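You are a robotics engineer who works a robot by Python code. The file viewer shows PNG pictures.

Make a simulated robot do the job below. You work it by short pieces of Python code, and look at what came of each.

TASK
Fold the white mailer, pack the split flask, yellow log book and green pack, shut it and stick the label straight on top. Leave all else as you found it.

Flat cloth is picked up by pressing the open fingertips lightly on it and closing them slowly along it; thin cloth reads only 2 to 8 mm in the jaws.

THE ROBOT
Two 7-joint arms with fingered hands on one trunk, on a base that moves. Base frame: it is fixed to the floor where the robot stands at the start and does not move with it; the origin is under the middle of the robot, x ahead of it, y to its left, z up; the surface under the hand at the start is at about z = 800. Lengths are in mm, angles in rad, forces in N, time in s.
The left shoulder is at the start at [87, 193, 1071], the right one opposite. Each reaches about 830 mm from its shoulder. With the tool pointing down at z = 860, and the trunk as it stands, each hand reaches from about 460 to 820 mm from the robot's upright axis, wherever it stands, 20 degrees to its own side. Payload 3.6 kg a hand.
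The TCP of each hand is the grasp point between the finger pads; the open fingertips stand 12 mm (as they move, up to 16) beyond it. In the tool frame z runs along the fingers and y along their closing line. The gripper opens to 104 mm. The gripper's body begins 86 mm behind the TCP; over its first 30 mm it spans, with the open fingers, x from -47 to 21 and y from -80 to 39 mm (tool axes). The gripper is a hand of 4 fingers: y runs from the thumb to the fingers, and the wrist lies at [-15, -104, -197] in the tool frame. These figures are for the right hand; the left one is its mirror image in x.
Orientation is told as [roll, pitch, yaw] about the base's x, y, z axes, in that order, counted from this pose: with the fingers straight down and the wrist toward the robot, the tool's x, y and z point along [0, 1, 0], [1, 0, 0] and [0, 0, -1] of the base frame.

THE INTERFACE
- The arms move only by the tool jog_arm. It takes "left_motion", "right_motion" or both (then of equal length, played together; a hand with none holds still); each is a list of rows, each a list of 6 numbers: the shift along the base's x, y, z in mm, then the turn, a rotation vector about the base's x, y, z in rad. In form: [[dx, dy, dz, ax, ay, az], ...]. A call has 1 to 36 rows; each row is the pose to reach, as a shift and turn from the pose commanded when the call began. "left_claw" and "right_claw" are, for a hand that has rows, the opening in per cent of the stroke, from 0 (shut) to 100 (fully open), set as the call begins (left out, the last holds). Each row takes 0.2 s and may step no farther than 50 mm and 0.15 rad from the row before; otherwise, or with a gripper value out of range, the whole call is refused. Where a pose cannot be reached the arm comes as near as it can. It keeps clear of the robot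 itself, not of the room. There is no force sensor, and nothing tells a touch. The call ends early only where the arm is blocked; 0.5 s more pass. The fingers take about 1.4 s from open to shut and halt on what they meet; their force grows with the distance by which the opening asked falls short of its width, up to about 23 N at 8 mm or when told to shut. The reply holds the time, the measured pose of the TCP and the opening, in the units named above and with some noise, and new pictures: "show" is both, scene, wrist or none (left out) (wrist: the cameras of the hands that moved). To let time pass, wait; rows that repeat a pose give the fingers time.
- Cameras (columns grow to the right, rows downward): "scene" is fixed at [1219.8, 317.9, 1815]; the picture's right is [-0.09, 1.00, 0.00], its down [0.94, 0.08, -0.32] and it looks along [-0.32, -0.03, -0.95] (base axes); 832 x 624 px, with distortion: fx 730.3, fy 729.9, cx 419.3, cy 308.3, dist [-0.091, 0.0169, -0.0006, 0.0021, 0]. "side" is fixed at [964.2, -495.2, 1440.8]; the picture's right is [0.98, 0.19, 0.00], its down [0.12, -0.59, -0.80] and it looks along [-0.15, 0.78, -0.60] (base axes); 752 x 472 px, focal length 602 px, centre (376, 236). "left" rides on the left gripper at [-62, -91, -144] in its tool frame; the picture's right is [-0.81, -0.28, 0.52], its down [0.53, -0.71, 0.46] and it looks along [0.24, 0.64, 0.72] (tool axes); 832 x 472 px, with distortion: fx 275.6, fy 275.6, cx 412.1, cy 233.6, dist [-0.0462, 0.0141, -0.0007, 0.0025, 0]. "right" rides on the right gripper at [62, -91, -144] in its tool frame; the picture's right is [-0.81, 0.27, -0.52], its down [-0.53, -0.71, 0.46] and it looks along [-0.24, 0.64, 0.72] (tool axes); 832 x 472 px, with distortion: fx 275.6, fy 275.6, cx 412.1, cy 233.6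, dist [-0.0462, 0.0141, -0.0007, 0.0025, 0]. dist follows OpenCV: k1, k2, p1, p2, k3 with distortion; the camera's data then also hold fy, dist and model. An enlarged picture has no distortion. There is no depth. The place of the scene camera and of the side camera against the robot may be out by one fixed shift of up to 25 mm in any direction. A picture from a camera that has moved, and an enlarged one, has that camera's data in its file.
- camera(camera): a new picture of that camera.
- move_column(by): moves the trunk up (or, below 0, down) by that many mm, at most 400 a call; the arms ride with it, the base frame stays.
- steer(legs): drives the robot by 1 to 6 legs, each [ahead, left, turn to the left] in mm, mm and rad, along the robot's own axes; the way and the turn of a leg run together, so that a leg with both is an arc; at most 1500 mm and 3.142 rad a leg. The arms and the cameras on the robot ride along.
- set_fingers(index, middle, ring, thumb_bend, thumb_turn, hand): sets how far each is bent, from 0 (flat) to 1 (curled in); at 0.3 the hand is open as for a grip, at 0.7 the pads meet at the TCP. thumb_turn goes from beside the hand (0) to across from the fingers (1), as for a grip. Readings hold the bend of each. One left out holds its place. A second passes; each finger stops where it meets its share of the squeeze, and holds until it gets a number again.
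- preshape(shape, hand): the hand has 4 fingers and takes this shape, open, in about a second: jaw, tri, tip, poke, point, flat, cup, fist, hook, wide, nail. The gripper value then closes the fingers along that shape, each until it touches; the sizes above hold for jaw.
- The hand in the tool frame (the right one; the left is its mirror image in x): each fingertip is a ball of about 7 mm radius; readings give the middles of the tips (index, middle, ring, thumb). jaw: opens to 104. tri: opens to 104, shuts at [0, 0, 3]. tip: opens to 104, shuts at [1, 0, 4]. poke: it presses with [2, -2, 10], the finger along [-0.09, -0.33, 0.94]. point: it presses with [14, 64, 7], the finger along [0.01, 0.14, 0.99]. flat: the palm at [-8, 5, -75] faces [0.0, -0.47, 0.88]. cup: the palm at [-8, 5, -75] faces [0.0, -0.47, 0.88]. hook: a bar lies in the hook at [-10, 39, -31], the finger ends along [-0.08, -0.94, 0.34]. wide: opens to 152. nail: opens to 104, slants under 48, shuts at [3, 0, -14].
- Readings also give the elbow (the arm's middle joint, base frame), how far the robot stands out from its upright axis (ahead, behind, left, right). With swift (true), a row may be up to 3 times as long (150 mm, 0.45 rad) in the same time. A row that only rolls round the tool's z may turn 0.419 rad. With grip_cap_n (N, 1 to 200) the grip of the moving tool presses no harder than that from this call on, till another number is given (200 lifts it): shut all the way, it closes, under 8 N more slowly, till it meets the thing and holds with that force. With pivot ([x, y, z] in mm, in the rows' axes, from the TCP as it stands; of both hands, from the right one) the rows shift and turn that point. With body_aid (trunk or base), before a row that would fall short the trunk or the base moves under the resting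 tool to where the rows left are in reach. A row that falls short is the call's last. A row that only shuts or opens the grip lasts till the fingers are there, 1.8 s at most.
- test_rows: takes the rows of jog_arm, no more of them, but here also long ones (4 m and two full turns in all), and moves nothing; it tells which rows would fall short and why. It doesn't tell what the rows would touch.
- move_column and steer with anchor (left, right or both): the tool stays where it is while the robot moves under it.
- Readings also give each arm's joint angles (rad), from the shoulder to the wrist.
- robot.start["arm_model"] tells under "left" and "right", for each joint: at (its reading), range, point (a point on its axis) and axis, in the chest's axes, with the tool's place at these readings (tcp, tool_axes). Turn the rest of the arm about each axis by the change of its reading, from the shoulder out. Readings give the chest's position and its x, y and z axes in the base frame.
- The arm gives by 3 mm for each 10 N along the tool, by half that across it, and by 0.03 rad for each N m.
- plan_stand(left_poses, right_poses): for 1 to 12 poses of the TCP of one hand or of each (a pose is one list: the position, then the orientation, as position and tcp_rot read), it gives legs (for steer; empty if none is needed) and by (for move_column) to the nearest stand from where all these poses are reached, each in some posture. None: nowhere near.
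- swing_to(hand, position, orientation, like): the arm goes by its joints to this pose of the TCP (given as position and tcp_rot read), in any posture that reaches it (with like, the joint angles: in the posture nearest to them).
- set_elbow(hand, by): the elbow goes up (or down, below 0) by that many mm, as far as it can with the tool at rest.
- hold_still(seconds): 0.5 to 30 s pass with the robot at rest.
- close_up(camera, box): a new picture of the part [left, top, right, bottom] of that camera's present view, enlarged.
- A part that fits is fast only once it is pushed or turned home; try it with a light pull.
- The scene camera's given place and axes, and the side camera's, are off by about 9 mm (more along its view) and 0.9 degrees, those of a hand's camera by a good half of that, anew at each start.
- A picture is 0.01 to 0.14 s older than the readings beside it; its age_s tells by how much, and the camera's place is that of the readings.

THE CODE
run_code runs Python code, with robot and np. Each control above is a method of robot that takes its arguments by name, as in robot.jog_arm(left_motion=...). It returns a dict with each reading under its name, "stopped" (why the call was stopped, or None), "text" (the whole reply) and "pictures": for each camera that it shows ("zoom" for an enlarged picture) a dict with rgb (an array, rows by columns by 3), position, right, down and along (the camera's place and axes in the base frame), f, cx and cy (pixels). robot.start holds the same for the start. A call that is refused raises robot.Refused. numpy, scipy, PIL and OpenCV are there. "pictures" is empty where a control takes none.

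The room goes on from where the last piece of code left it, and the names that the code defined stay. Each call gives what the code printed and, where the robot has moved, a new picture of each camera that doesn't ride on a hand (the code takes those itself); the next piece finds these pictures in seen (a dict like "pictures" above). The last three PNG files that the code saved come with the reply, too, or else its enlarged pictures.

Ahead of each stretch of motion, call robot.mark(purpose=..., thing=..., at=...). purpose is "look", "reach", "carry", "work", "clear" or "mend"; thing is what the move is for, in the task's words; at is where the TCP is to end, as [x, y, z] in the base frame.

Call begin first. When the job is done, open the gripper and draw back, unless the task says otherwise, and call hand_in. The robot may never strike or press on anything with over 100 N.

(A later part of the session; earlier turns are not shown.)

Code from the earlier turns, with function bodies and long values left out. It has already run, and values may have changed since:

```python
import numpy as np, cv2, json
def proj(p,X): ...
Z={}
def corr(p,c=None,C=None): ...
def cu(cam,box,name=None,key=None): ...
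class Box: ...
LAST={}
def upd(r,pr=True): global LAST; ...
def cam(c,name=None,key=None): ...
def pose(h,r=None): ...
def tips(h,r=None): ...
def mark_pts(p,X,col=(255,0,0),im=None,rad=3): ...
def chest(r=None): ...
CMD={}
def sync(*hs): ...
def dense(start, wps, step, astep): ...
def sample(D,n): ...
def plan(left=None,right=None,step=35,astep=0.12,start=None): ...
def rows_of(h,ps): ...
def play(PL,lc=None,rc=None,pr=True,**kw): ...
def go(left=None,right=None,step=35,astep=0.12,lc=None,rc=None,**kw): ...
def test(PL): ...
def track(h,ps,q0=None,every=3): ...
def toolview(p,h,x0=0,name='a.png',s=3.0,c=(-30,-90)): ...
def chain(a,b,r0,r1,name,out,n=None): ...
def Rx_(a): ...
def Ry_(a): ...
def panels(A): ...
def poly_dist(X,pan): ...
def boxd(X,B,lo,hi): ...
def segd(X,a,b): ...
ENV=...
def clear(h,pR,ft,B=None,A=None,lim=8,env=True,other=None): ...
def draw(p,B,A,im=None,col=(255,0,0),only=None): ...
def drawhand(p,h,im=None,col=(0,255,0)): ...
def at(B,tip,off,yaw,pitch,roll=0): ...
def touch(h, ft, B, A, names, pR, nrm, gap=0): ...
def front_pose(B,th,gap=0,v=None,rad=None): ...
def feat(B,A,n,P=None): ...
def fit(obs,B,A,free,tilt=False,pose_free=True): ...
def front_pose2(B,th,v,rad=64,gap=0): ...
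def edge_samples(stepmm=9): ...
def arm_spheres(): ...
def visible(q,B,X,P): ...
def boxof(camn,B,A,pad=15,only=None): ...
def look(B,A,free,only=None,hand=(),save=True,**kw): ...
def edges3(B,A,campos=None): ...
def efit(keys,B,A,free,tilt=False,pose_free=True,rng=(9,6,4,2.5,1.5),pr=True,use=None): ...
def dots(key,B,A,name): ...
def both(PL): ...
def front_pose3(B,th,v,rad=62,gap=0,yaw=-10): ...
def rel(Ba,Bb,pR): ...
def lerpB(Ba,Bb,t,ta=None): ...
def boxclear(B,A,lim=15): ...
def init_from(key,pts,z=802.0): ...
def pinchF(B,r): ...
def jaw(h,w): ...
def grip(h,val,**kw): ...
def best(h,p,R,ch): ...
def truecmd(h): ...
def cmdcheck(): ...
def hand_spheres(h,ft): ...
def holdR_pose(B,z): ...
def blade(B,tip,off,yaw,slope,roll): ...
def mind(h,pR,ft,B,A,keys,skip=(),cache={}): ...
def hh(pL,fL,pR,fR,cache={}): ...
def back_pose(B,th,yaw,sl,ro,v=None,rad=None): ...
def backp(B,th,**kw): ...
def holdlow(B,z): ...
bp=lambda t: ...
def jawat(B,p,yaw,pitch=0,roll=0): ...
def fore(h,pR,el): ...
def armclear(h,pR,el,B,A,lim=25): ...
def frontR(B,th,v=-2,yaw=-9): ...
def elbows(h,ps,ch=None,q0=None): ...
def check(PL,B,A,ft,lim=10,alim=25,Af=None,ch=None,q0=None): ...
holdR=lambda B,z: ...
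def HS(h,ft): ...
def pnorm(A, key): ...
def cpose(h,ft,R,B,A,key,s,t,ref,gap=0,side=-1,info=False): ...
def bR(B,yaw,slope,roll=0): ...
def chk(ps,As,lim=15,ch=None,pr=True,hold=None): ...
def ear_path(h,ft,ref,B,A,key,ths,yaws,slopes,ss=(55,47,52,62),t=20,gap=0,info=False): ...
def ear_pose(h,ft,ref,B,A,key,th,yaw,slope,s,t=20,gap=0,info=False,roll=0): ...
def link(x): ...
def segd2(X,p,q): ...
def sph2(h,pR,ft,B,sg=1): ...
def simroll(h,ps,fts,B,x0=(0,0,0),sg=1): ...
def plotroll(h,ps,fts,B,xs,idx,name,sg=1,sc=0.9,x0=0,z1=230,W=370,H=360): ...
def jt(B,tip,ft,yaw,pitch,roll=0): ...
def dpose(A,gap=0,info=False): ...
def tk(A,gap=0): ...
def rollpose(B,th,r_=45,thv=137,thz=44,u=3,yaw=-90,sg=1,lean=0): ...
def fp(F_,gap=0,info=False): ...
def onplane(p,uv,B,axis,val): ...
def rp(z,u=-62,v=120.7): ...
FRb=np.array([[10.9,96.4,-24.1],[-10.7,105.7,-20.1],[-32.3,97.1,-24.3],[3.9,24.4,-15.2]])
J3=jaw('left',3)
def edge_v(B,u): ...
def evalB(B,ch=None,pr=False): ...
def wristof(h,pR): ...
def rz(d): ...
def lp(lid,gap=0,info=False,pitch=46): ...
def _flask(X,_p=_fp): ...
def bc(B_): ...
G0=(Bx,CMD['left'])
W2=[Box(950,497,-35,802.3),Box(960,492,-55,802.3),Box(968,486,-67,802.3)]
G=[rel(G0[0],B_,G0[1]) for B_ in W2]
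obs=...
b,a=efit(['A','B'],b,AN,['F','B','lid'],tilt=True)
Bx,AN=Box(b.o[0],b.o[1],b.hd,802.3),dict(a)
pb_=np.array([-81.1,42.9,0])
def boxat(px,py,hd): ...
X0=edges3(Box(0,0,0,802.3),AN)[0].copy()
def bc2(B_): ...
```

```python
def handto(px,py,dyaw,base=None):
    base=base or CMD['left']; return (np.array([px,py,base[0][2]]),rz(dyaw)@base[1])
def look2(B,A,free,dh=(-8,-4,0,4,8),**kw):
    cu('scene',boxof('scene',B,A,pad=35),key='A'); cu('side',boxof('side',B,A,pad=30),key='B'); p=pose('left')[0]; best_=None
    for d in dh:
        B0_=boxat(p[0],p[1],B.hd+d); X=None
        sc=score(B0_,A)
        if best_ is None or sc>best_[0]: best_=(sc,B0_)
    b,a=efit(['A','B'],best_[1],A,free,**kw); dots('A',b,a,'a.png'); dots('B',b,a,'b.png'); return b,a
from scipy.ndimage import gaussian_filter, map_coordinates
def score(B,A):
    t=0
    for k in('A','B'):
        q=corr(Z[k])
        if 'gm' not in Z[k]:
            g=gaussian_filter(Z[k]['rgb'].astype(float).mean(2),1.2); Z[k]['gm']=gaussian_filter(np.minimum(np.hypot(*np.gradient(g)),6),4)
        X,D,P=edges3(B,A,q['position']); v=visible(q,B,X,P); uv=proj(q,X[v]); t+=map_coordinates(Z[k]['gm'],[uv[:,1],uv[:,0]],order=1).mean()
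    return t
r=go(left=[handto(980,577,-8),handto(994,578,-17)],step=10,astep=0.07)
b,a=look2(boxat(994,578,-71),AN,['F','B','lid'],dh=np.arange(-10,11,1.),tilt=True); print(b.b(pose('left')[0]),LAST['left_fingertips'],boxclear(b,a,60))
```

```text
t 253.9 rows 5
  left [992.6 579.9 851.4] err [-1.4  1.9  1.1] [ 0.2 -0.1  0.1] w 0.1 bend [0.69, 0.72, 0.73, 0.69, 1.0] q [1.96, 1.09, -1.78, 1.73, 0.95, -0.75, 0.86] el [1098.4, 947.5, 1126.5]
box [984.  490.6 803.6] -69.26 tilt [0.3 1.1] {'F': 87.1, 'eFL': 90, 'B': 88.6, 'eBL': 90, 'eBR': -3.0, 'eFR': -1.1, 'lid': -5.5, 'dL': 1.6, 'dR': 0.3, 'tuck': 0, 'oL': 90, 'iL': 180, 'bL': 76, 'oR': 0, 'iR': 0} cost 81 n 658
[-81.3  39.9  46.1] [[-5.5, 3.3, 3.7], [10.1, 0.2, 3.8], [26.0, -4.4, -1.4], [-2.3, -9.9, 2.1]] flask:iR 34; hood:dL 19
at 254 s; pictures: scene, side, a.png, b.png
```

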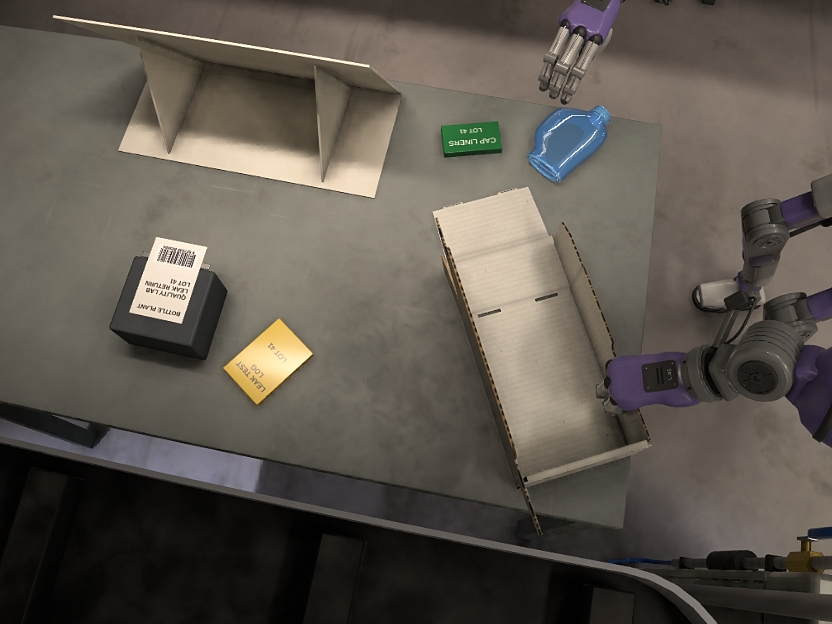

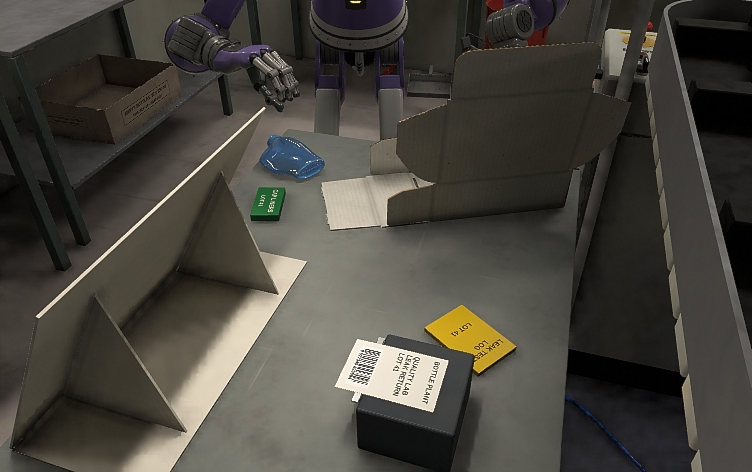

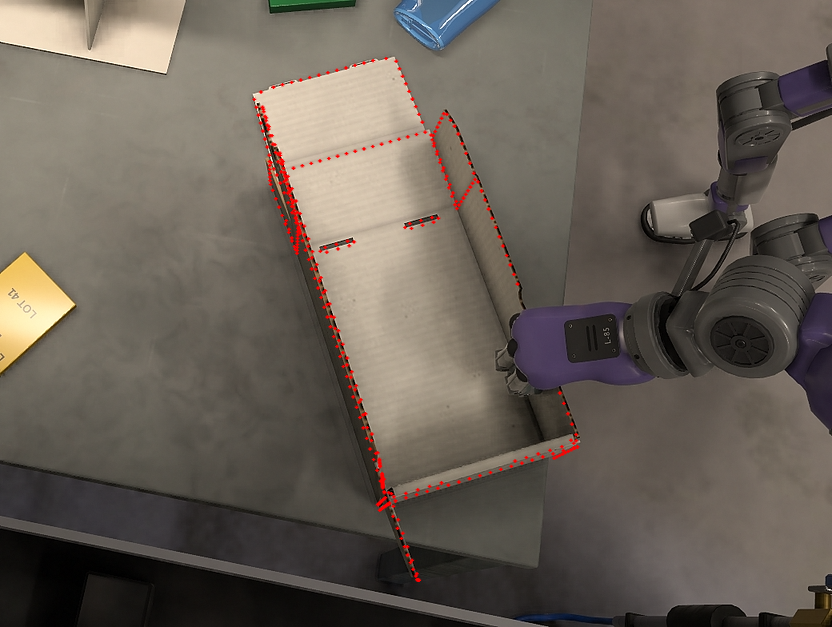

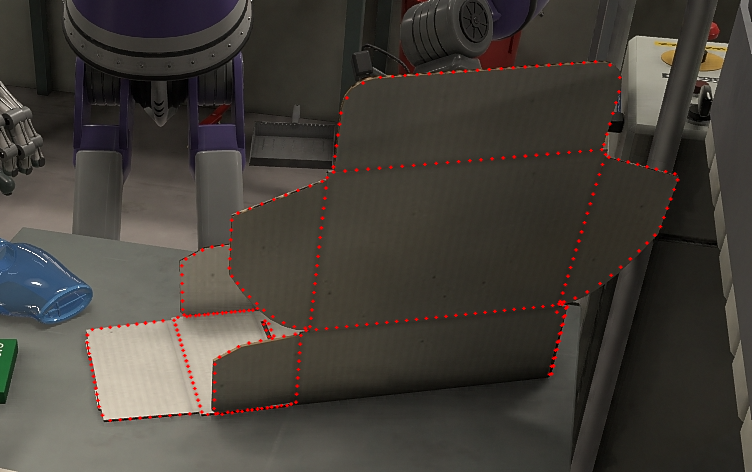

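```python
AN=dict(AN,lid=-2,B=85.5)
Wp=[handto(1011,579,-6.5),handto(1026,580,-12.5),handto(1037,581,-18.5),handto(1051,582,-25.5),handto(1064,583,-32.5),handto(1060,583,-39)]
PL=plan(left=Wp,step=11,astep=0.075); EL=elbows('left',PL['left']); print([armclear('left',p,e[0],Box(0,0,0,0),AN,60) for p,e in zip(PL['left'],EL)],clear('left',Wp[-1],J3,lim=60))
r=play(PL)
b,a=look2(boxat(1060,583,-108),AN,['F','B','lid'],dh=np.arange(-10,11,1.),tilt=True); print(b.b(pose('left')[0]),LAST['left_fingertips'],boxclear(b,a,60))
```

```text
['ARM pipes 53', 'ARM pipes 50', 'ARM pipes 48', 'ARM pipes 45', 'ARM pipes 41', 'ARM pipes 37', 'ARM pipes 34', 'ARM pipes 31', 'ARM pipes 32', 'ARM pipes 33'] table:middle_tip 40
t 256.4 rows 10
  left [1061.9  583.5  849.8] err [ 1.9  0.5 -0.5] [-0.  -0.2 -0.1] w 0.1 bend [0.69, 0.72, 0.73, 0.69, 1.0] q [1.84, 1.07, -1.59, 1.21, 2.08, -0.81, -0.9] el [1095.3, 945.9, 1116.2]
box [1011.7  514.6  804.7] -105.96 tilt [0.4 0.3] {'F': 87.4, 'eFL': 90, 'B': 85.4, 'eBL': 90, 'eBR': -3.0, 'eFR': -1.1, 'lid': -2.3, 'dL': 1.6, 'dR': 0.3, 'tuck': 0, 'oL': 90, 'iL': 180, 'bL': 76, 'oR': 0, 'iR': 0} cost 67 n 610
[-80.3  29.6  44.4] [[-6.3, 4.5, 4.3], [10.1, 0.2, 3.8], [26.2, -4.9, -2.7], [-1.7, -8.8, 3.5]] flask:iR 38; hood:dL 40
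at 256 s; pictures: scene, side, a.png, b.png
```

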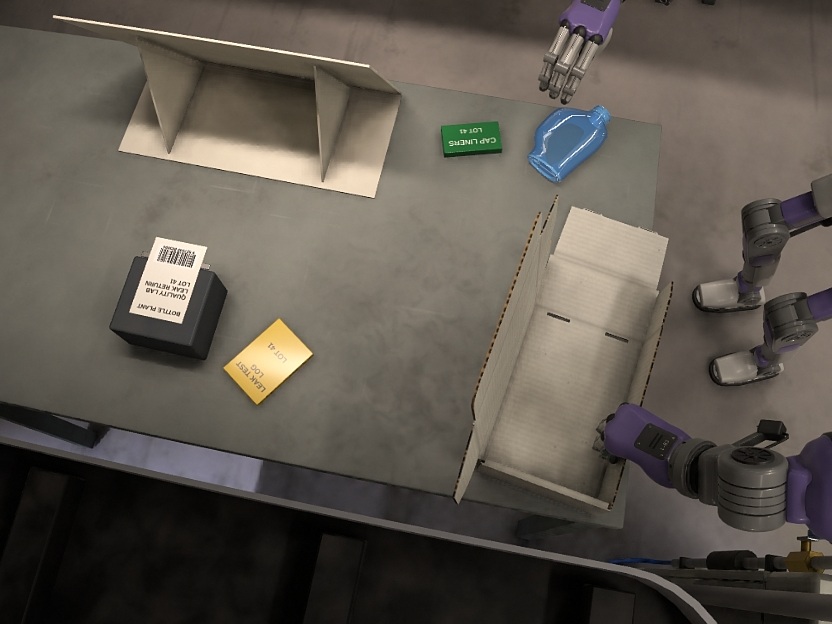

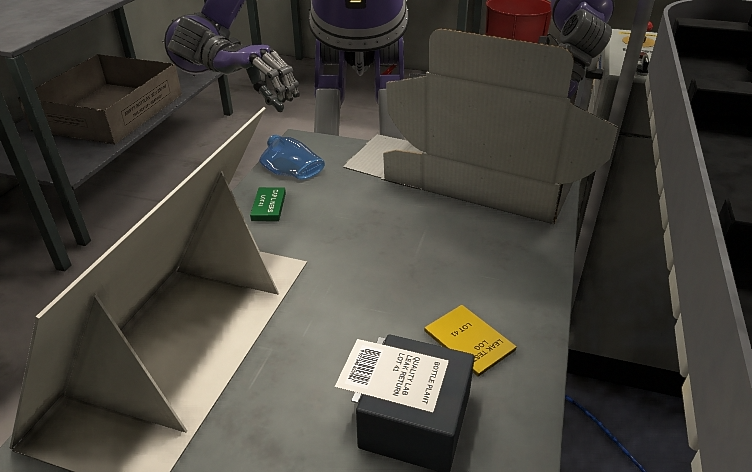

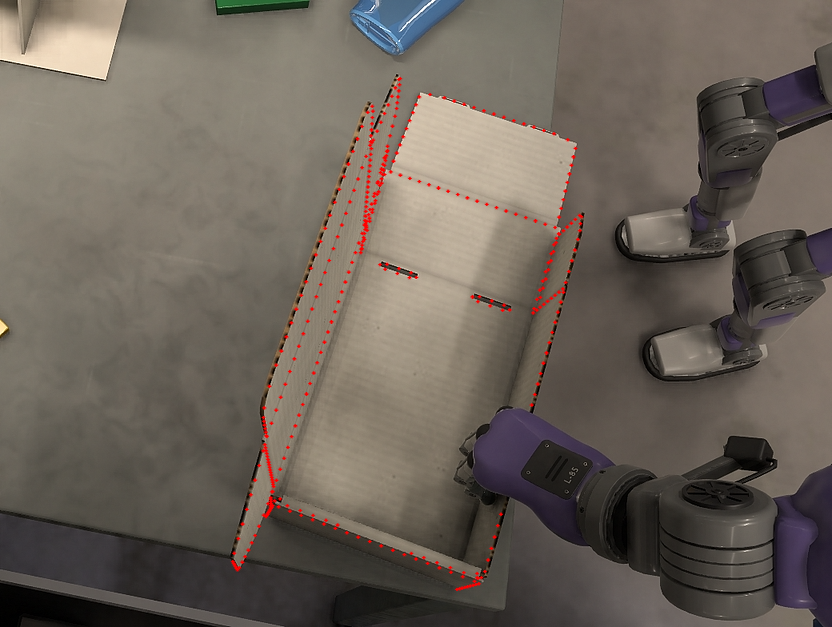

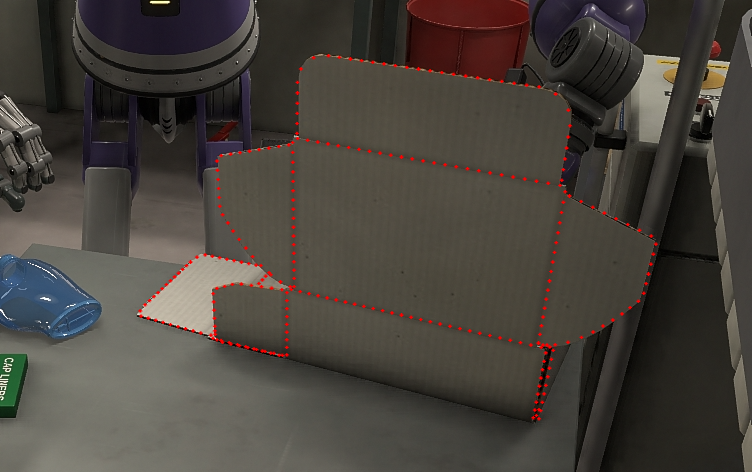

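```python
pb_=np.array([-80.5,28,0])
Wp=[handto(1052,582,-8),handto(1030,577,-17),handto(995,568,-26)]
print([boxclear(boxat(p[0][0],p[0][1],hd),AN,50) for p,hd in zip(Wp,(-112,-119,-127))])
PL=plan(left=Wp,step=14,astep=0.075); EL=elbows('left',PL['left']); print([armclear('left',p,e[0],Box(0,0,0,0),AN,60) for p,e in zip(PL['left'],EL)],clear('left',Wp[-1],J3,lim=60))
r=play(PL)
b,a=look2(boxat(995,568,-130),AN,['F','B','lid'],dh=np.arange(-10,11,1.),tilt=True); print(b.b(pose('left')[0]),LAST['left_fingertips'],boxclear(b,a,60),[edge_v(b,u) for u in(-81,-30,0,30,81)])
```

```text
['flask:iR 48', '', '']
['ARM pipes 36', 'ARM pipes 41', 'ARM pipes 45', 'ARM pipes 51', 'ARM pipes 57', '', ''] table:middle_tip 40
t 258.2 rows 7
  left [994.4 567.5 851.3] err [-0.6 -0.5  1. ] [ 0.3 -0.1 -0. ] w 0.1 bend [0.69, 0.71, 0.73, 0.69, 1.0] q [1.84, 0.87, -1.54, 1.03, 2.18, -1.1, -1.28] el [1065.5, 889.2, 1106.2]
box [919.6 528.6 804.9] -135.19 tilt [0.3 0.3] {'F': 87.7, 'eFL': 90, 'B': 84.3, 'eBL': 90, 'eBR': -3.0, 'eFR': -1.1, 'lid': -1.4, 'dL': 1.6, 'dR': 0.3, 'tuck': 0, 'oL': 90, 'iL': 180, 'bL': 76, 'oR': 0, 'iR': 0} cost 70 n 699
[-80.7  25.3  45.9] [[-5.9, 3.1, 3.7], [9.7, 1.2, 3.3], [25.8, -3.0, -0.8], [-1.2, -8.7, 2.6]]  [np.float64(-56.0), np.float64(-118.0), np.float64(-155.0), np.float64(-192.0), np.float64(-255.0)]
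at 258 s; pictures: scene, side, a.png, b.png
```

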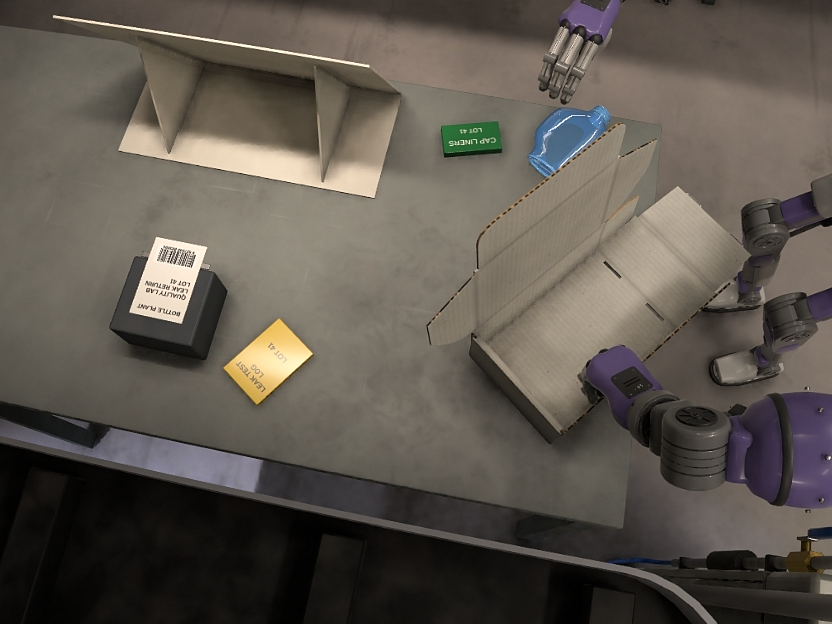

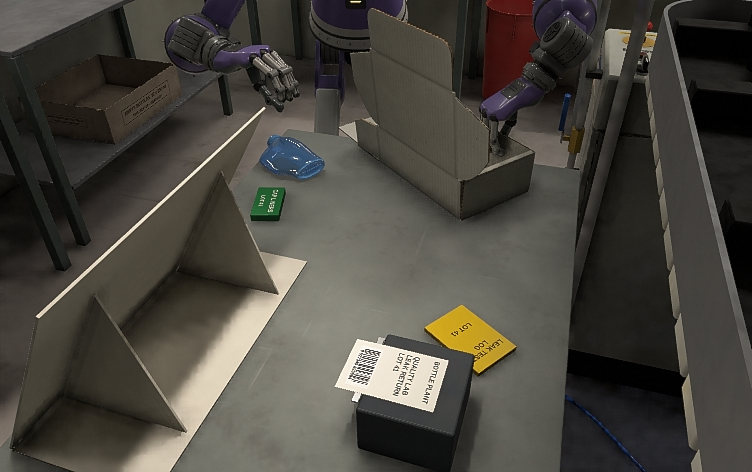

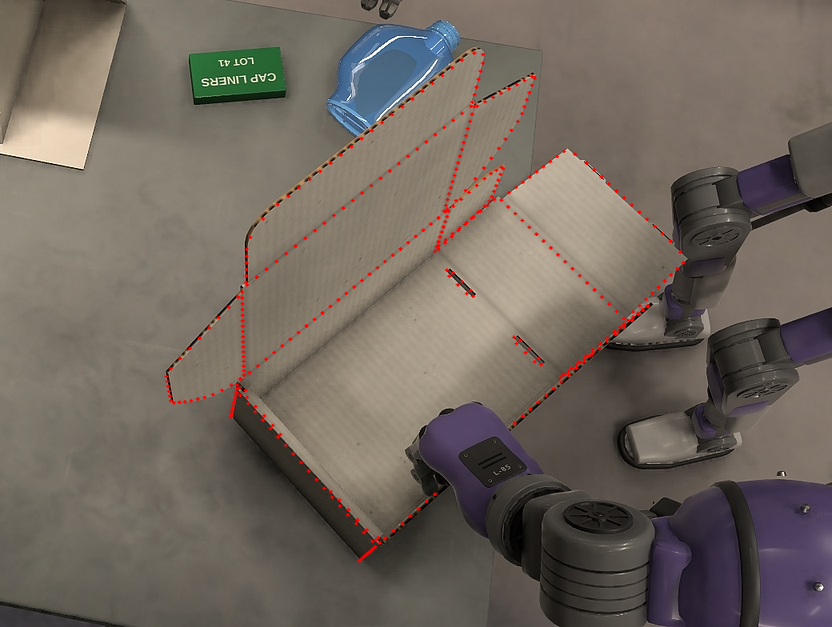

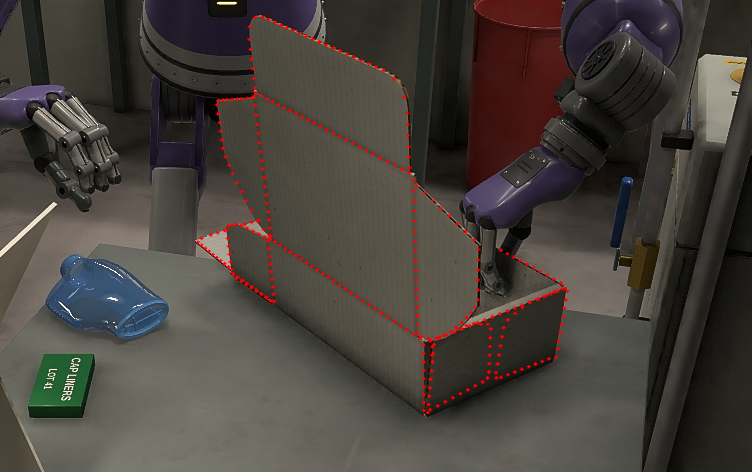

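```python
AN=dict(a); Bn=Box(b.o[0]-2,b.o[1]-18,b.hd,802.3)
robot.mark(purpose='reach',thing='white mailer: back-right ear',at=[float(v) for v in Bn.w(125,-190,30)])
r=robot.set_fingers(index=0,middle=0,ring=0,thumb_bend=1,hand='right'); upd(r,False); print(r['right_fingertips'],r['right_bend'])
pR0=ear_pose('right',FRb,FRb[1],Bn,AN,'eBR',-3,100,42,55,t=30,gap=16)[0]
way=[blade(Bn,[175,-215,120],FRb[1],104,30,0),blade(Bn,[140,-195,50],FRb[1],101,40,0),pR0]
PL=plan(right=way,step=15); EL=check(PL,Bn,AN,{'left':J3,'right':FRb},lim=14); print(EL['right'][-1],Bn.b(pR0[0]+pR0[1]@FRb[1]))
PL=plan(right=way,step=28,astep=0.1); n=len(PL['right']); L1=(CMD['left'][0]+[-2,-18,0],CMD['left'][1]); L2=(L1[0]+[0,0,-6.5],L1[1])
PL['left']=sample(dense(CMD['left'],[(*L1,6),(*L2,3)],10,0.1),n); r_=test(PL); print(n)
```

```text
[[9.5, 73.7, -4.7], [-9.9, 74.0, 1.1], [-31.7, 72.8, -6.4], [10.0, 36.8, -33.9]] [0.2, 0.21, 0.21, 1.0, 0.71]
14 R flask:ring_tip 12  
15 R flask:ring_tip 8  
16 R flask:ring2 7  
(array([307.3, 799.3, 948.6]), array([ 1.1,  0.6, -0.8,  1.9,  0.8, -1.4,  0.1]), np.float64(0.0002483724082923169)) [ 132.7 -175.    23.5]
every row is in reach
left fingertips at the last pose, as now bent (base frame): [[987.0, 554.0, 840.0], [997.0, 541.0, 840.0], [1009.0, 530.0, 846.0], [1001.0, 556.0, 841.0]]
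right fingertips at the last pose, as now bent (base frame): [[686.0, 577.0, 815.0], [675.0, 561.0, 809.0], [663.0, 544.0, 817.0], [658.0, 597.0, 847.0]]
11
at 259 s; pictures: scene, side
```

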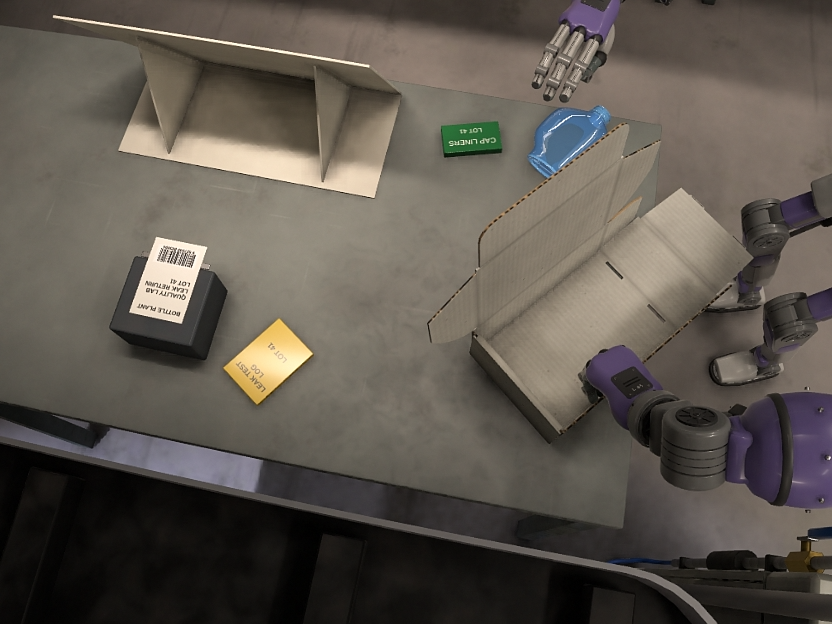

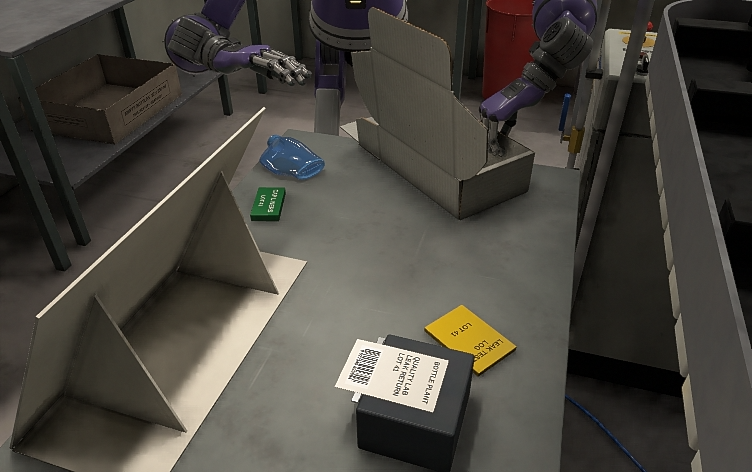

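```python
pR0=ear_pose('right',FRb,FRb[1],Bn,AN,'eBR',-3,100,38,55,t=54,gap=14)[0]
way=[blade(Bn,[175,-215,125],FRb[1],104,25,0),blade(Bn,[142,-198,70],FRb[1],101,34,0),pR0]
PL=plan(right=way,step=15); EL=check(PL,Bn,AN,{'left':J3,'right':FRb},lim=14); print(Bn.b(pR0[0]+pR0[1]@FRb[1]))
PL=plan(right=way,step=24,astep=0.09); n=len(PL['right']); PL['left']=sample(dense(CMD['left'],[(*L1,6),(*L2,3)],10,0.1),n-3)+[L2]*3
r=play(PL); print(r['right_fingertips'])
b,a=look2(Bn,AN,['F','B','lid','eBR','eFR'],dh=np.arange(-8,9,1.),tilt=True); print(b.b(pose('left')[0]),boxclear(b,a,60),[edge_v(b,u) for u in(-81,-30,0,30,81)])
```

```text
15 R eBR:index2 14  
[ 132.5 -175.1   47.7]
t 262.2 rows 11
  right [623.9 612.1 835. ] err [4.4 0.6 1.4] [0.  0.1 0. ] w 59.0 bend [0.0, 0.0, 0.0, 1.0, 0.88] q [1.08, 0.57, -0.69, 1.98, 0.8, -1.38, 0.09] el [310.0, 807.2, 936.7]
  left [993.  550.9 850.9] err [0.  0.9 7.1] [-0.1 -0.1  0.2] w 0.1 bend [0.7, 0.71, 0.73, 0.69, 1.0] q [1.84, 0.79, -1.52, 0.91, 2.18, -1.13, -1.32] el [1047.4, 869.9, 1102.7]
[[11.8, 98.2, -26.9], [-10.8, 105.9, -20.6], [-31.8, 96.4, -24.1], [0.3, 24.7, -14.4]]
box [916.6 514.9 804.5] -137.76 tilt [0.2 0.1] {'F': 87.8, 'eFL': 90, 'B': 84.2, 'eBL': 90, 'eBR': -3.1, 'eFR': -0.6, 'lid': -1.1, 'dL': 1.6, 'dR': 0.3, 'tuck': 0, 'oL': 90, 'iL': 180, 'bL': 76, 'oR': 0, 'iR': 0} cost 72 n 703
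[-80.8  24.9  46.3]  [np.float64(-77.0), np.float64(-134.0), np.float64(-168.0), np.float64(-202.0), np.float64(-259.0)]
at 262 s; pictures: scene, side, a.png, b.png
```

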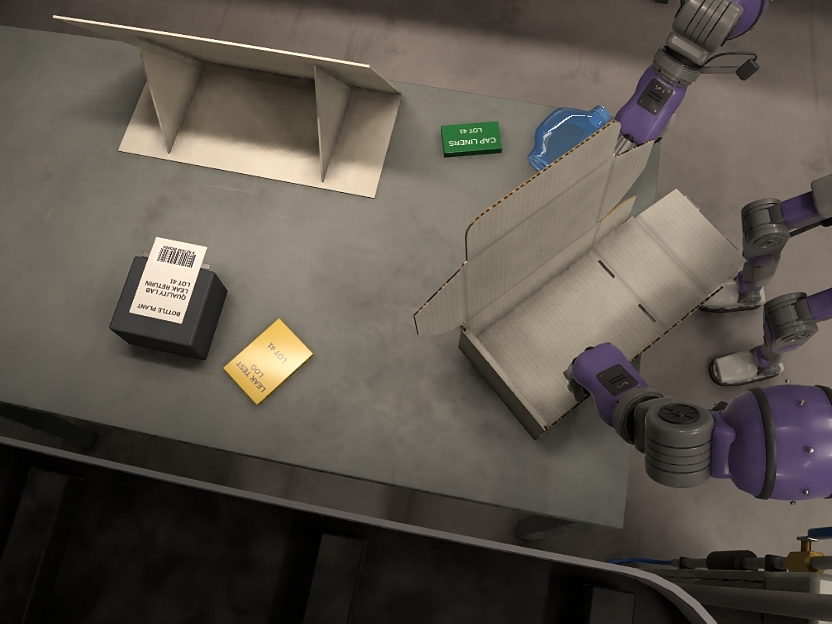

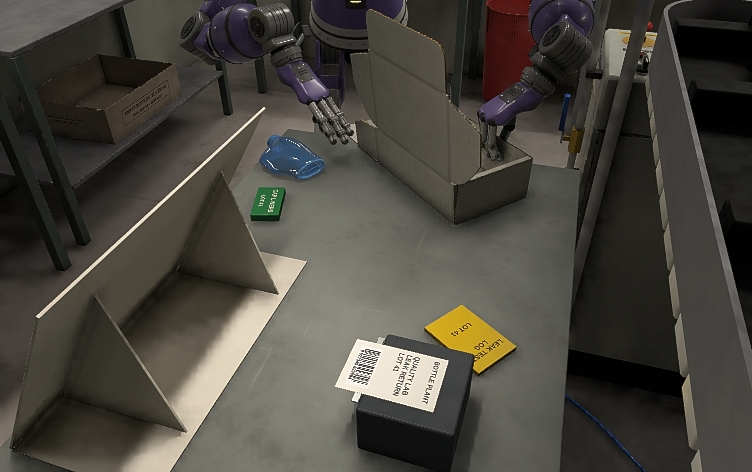

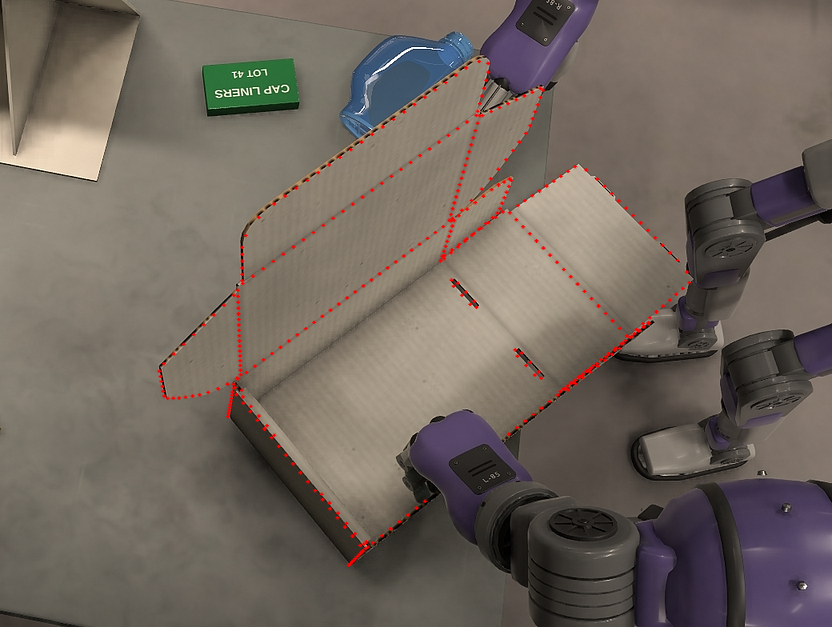

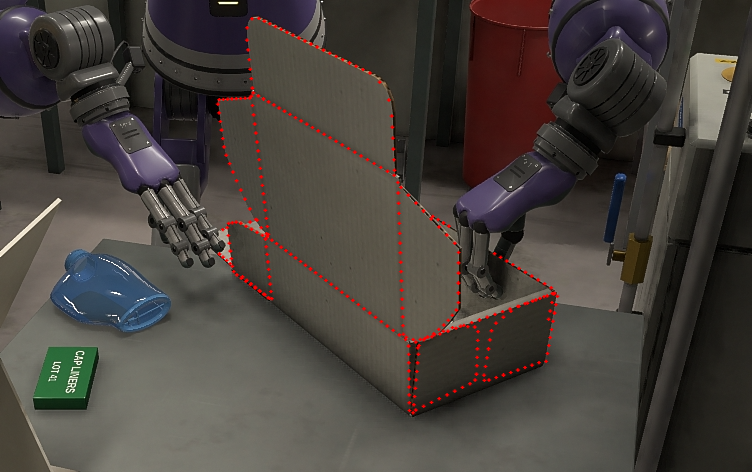

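```python
cam('scene','a.png',key='S'); cam('side','b.png',key='D'); cam('right','c.png',key='right')
print(pose('right'),tips('right'))
```

```text
(array([623.9, 612.1, 835. ]), array([[ 0.6,  0.8, -0. ],
       [ 0.8, -0.6,  0. ],
       [-0. , -0. , -1. ]])) [[711.7 564.6 858.3]
 [704.8 541.9 851.8]
 [685.  530.1 855.6]
 [644.7 597.8 848.5]]
at 262 s; pictures: a.png, b.png, c.png
```

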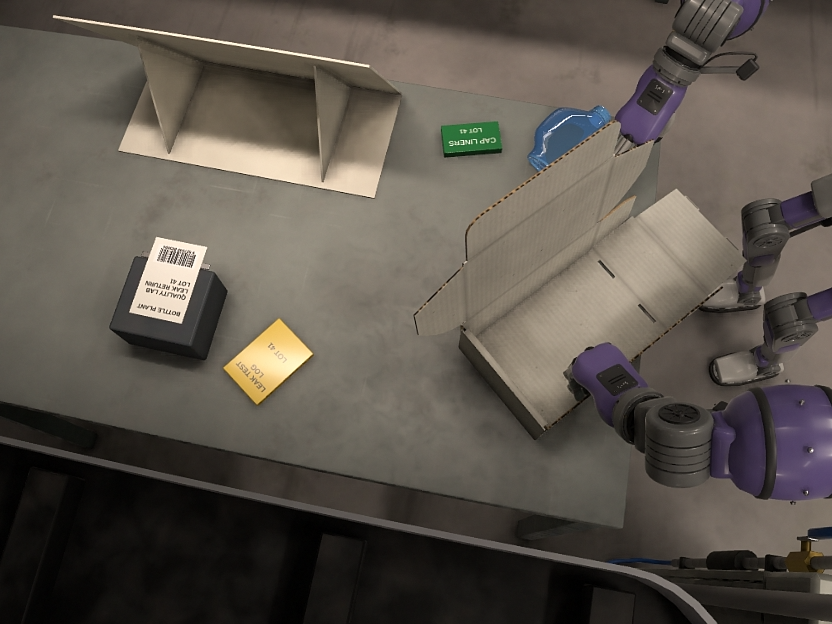

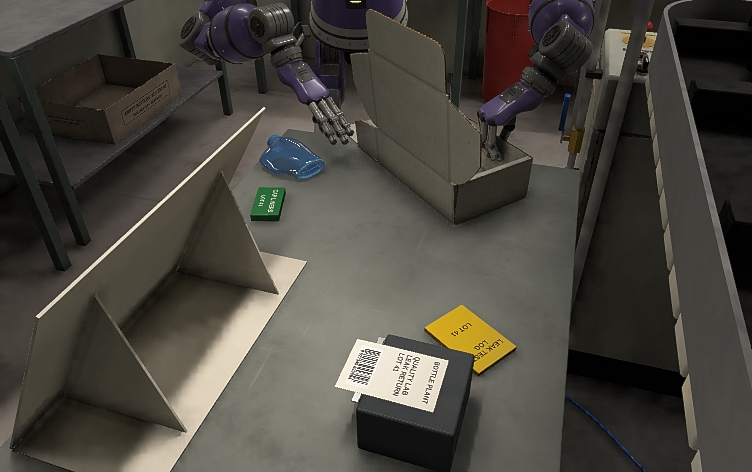

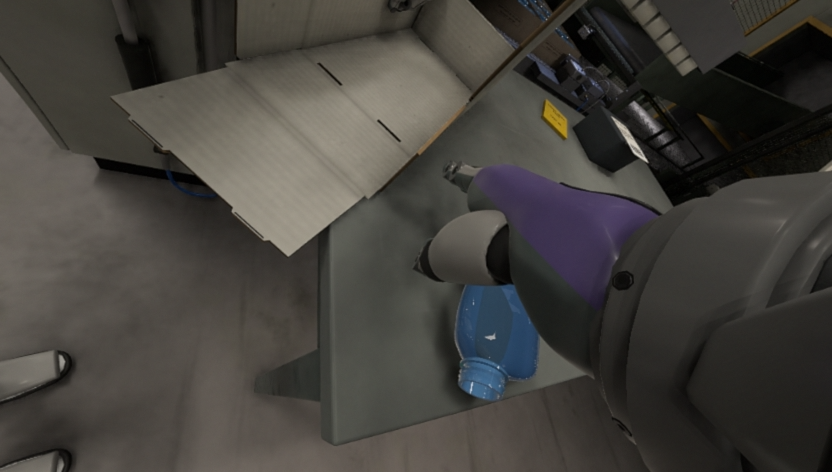

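```python
Bx=Box(916.6,514.9,-137.8,802.3); AN=dict(a)
b,a=look(Bx,AN,['F','B','eFR','eBR','lid','dR','oR'],hand=('right',))
FRb=np.array([(t-pose('right')[0])@pose('right')[1] for t in tips('right')]); print(FRb)
print(b.b(pose('left')[0]), b.b(tips('right')[1]))
```

```text
box [916.  516.  802.3] -137.67 tilt [0. 0.] {'F': 87.9, 'eFL': 90, 'B': 84.3, 'eBL': 90, 'eBR': -2.9, 'eFR': -0.7, 'lid': -1.4, 'dL': 1.6, 'dR': 0.7, 'tuck': 0, 'oL': 90, 'iL': 180, 'bL': 76, 'oR': -0.3, 'iR': 0} cost 112 n 974
[[ 11.8  98.2 -26.9]
 [-10.8 105.9 -20.6]
 [-31.8  96.4 -24.1]
 [  0.3  24.7 -14.4]]
[-80.4  26.   48.6] [ 138.8 -161.4   49.5]
at 262 s; pictures: a.png, b.png, c.png
```

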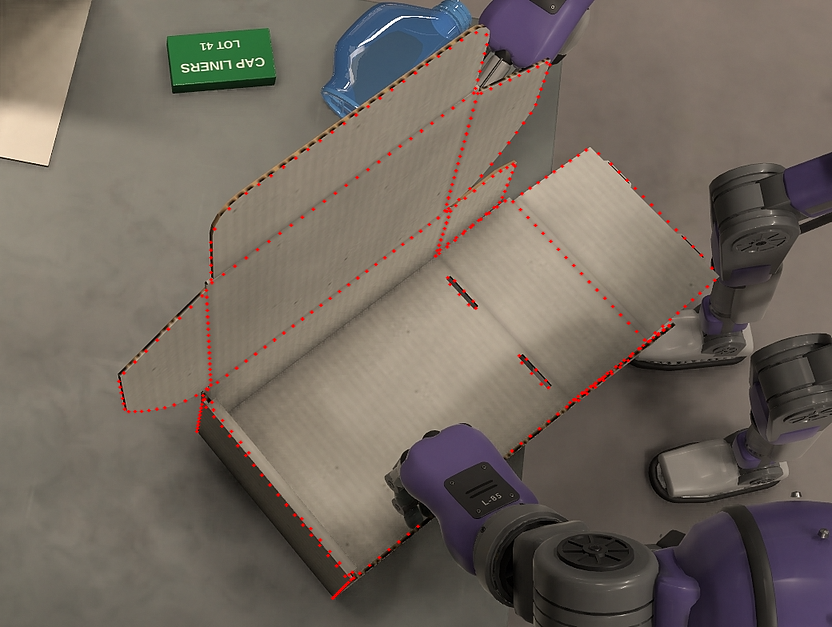

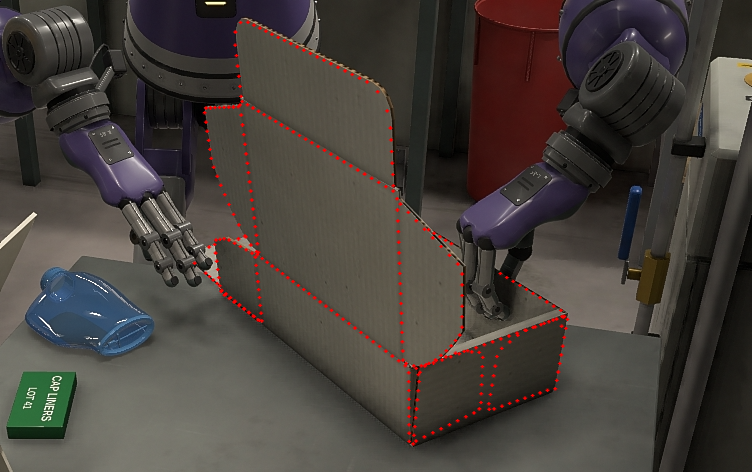

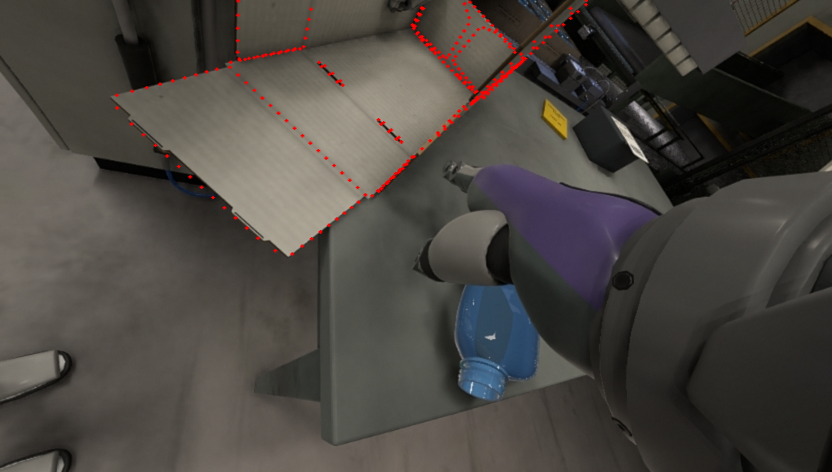

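```python
Bx=b; AN=dict(a)
FLc=np.array([(t-pose('left')[0])@pose('left')[1] for t in tips('left')])
FT={'left':FLc,'right':FRb}
seqB=[(0,100,42,55),(20,99,43,50),(45,97,45,47),(70,94,47,49),(95,90,50,54),(115,86,50,56),(135,82,50,60),(152,78,50,64),(163,75,50,66),(173,73,50,68)]
W=[]
for th,yw,sl,s in seqB:
    tt=32 if th==0 else 27 if th==20 else 22 if th==45 else 20
    p,A_=ear_pose('right',FRb,FRb[1],Bx,AN,'eBR',th,yw,sl,s,t=tt,info=True)
    W.append(p); print(th,clear('right',p,FRb,Bx,A_,lim=15,other=(pose('left'),FLc)))
PL=plan(right=W,step=16); print(len(PL['right'])); test(PL)
EL=elbows('right',W)
for w,e in zip(W,EL): print(e[0],np.round(e[1],2),e[2],armclear('right',w,e[0],Bx,AN,30))
```

```text
eBR 0 x 30 index2 s,t 77.0 50.0 ref [ 114.3 -177.5   27.3]
0 eBR:index2 0
    eBR 20 x 26 index_tip s,t 67.0 32.0 ref [  90.5 -178.2   24.7]
20 eBR:index_tip -0
    eBR 45 x 18 index_tip s,t 69.0 27.0 ref [  62.5 -168.2   22.5]
45 eBR:index_tip 0
    eBR 70 x 9 index_tip s,t 73.0 25.0 ref [  40.2 -147.6   22.7]
70 eBR:index_tip -0
    eBR 95 x 9 middle_tip s,t 54.0 20.0 ref [  28.7 -126.3   23.8]
95 eBR:middle_tip -0
    eBR 115 x 9 middle_tip s,t 56.0 20.0 ref [  28.9 -106.5   23.8]
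115 eBR:middle_tip -0
    eBR 135 x 14 ring_tip s,t 39.0 28.0 ref [ 30.9 -90.   23.6]
135 eBR:ring_tip 0
    eBR 152 x 19 ring_tip s,t 44.0 28.0 ref [ 36.7 -74.7  23. ]
152 eBR:ring_tip -0
    eBR 163 x 21 ring_tip s,t 48.0 27.0 ref [ 43.6 -65.6  22.4]
163 B:ring_tip 14; eBR:ring_tip 0
    eBR 173 x 24 ring_tip s,t 52.0 27.0 ref [ 51.4 -57.9  21.6]
173 base:middle_tip 15; B:ring_tip 6; eBR:ring_tip -0
16
every row is in reach
right fingertips at the last pose, as now bent (base frame): [[858.0, 540.0, 832.0], [840.0, 524.0, 824.0], [818.0, 522.0, 830.0], [817.0, 602.0, 838.0]]
[318.2 812.8 930.6] [ 1.1  0.5 -0.8  2.   0.7 -1.4  0.2] 0.012944325735960324 
[332.2 809.9 926.4] [ 1.1  0.5 -0.8  2.1  0.7 -1.5  0.3] 0.0025027403980119106 
[361.9 798.  925.7] [ 1.1  0.4 -0.9  2.   0.6 -1.6  0.4] 0.009921003627536113 
[399.3 783.2 931. ] [ 1.2  0.3 -1.   2.   0.6 -1.6  0.5] 0.010614471042508478 
[435.1 768.2 944.2] [ 1.3  0.2 -1.   1.8  0.6 -1.7  0.6] 0.02179006643532278 
[456.2 765.7 948.4] [ 1.3  0.1 -1.   1.8  0.6 -1.7  0.7] 0.002219975497621469 
[474.3 764.3 953. ] [ 1.3  0.1 -1.   1.7  0.5 -1.7  0.7] 0.0014759072301900578 
[489.9 763.2 958.2] [ 1.4  0.  -1.   1.6  0.5 -1.7  0.8] 0.0012921532930379059 
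[498.8 762.5 962. ] [ 1.4  0.  -1.   1.5  0.5 -1.7  0.8] 0.0003723770987998278 
[504.4 761.5 965.2] [ 1.4 -0.  -1.   1.5  0.5 -1.6  0.8] 0.0002467480419295582
at 262 s; pictures: scene, side
```

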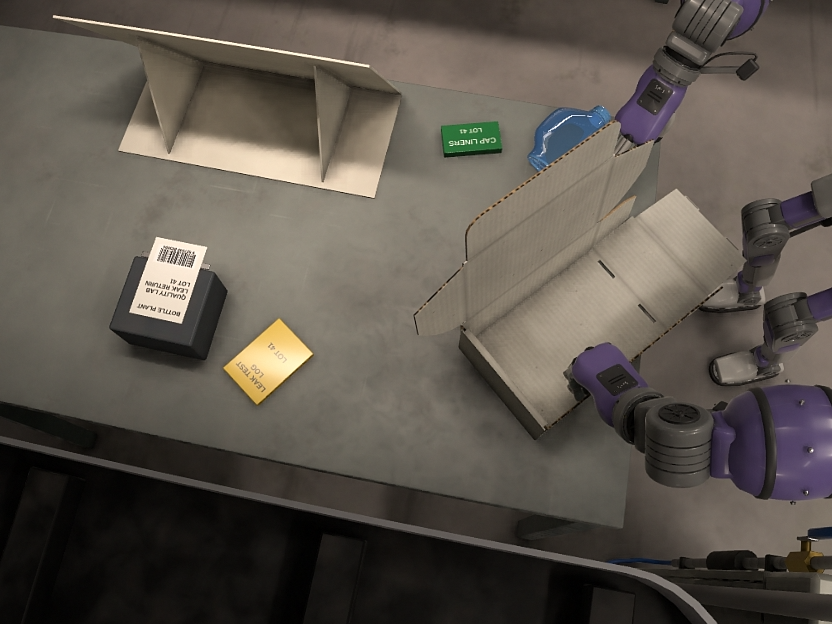

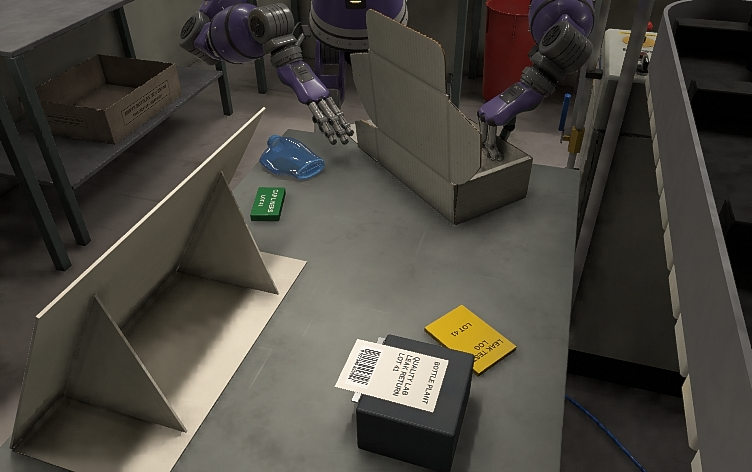

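```python
print(ENV['flask'](np.array([[605,520,850.],[675,502,820],[700,520,820]])))
for i,p in enumerate(PL['right'][:6]): print(i,clear('right',p,FRb,Bx,AN,lim=45))
```

```text
[12.   0.  28.4]
0 eBR:index2 13; table:thumb_tip 35; flask:ring3 23
1 eBR:index2 2; oR:index_tip 35; bR:index_tip 43; table:middle_tip 28; flask:ring2 30
2 eBR:index2 -9; oR:index_tip 27; bR:index_tip 33; iR:thumb_tip 37; table:middle_tip 23; flask:ring2 41
3 eBR:middle2 -2; oR:middle_tip 21; bR:index_tip 31; iR:thumb_tip 27; table:middle_tip 22
4 B:middle_tip 44; eBR:middle2 -4; oR:middle_tip 17; bR:index_tip 33; iR:thumb_tip 22; table:middle_tip 20
5 base:middle_tip 42; B:middle_tip 42; eBR:ring2 -7; oR:middle_tip 16; bR:index_tip 35; iR:thumb_tip 22; table:middle_tip 19
at 262 s; pictures: none, as the robot has not moved
```

```python
robot.mark(purpose='work',thing='white mailer: back right ear',at=W[-1][0].tolist())
r=play(PL)
A1=dict(AN); A1['eBR']=168
b,a=look(Bx,A1,['F','B','eBR','lid'],hand=('right',))
```

```text
t 265.9 rows 16
  right [801.3 625.5 831.9] err [-1.4 -0.7  2.4] [ 0.1 -0.   0.3] w 57.4 bend [0.0, 0.0, 0.0, 1.0, 0.87] q [1.4, 0.0, -1.04, 1.48, 0.49, -1.64, 0.82] el [500.1, 754.5, 972.4]
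box [916.  513.9 802.3] -136.84 tilt [0. 0.] {'F': 88.1, 'eFL': 90, 'B': 84.2, 'eBL': 90, 'eBR': 172.5, 'eFR': -0.7, 'lid': -1.3, 'dL': 1.6, 'dR': 0.7, 'tuck': 0, 'oL': 90, 'iL': 180, 'bL': 76, 'oR': -0.3, 'iR': 0} cost 86 n 841
at 266 s; pictures: scene, side, a.png, b.png, c.png
```

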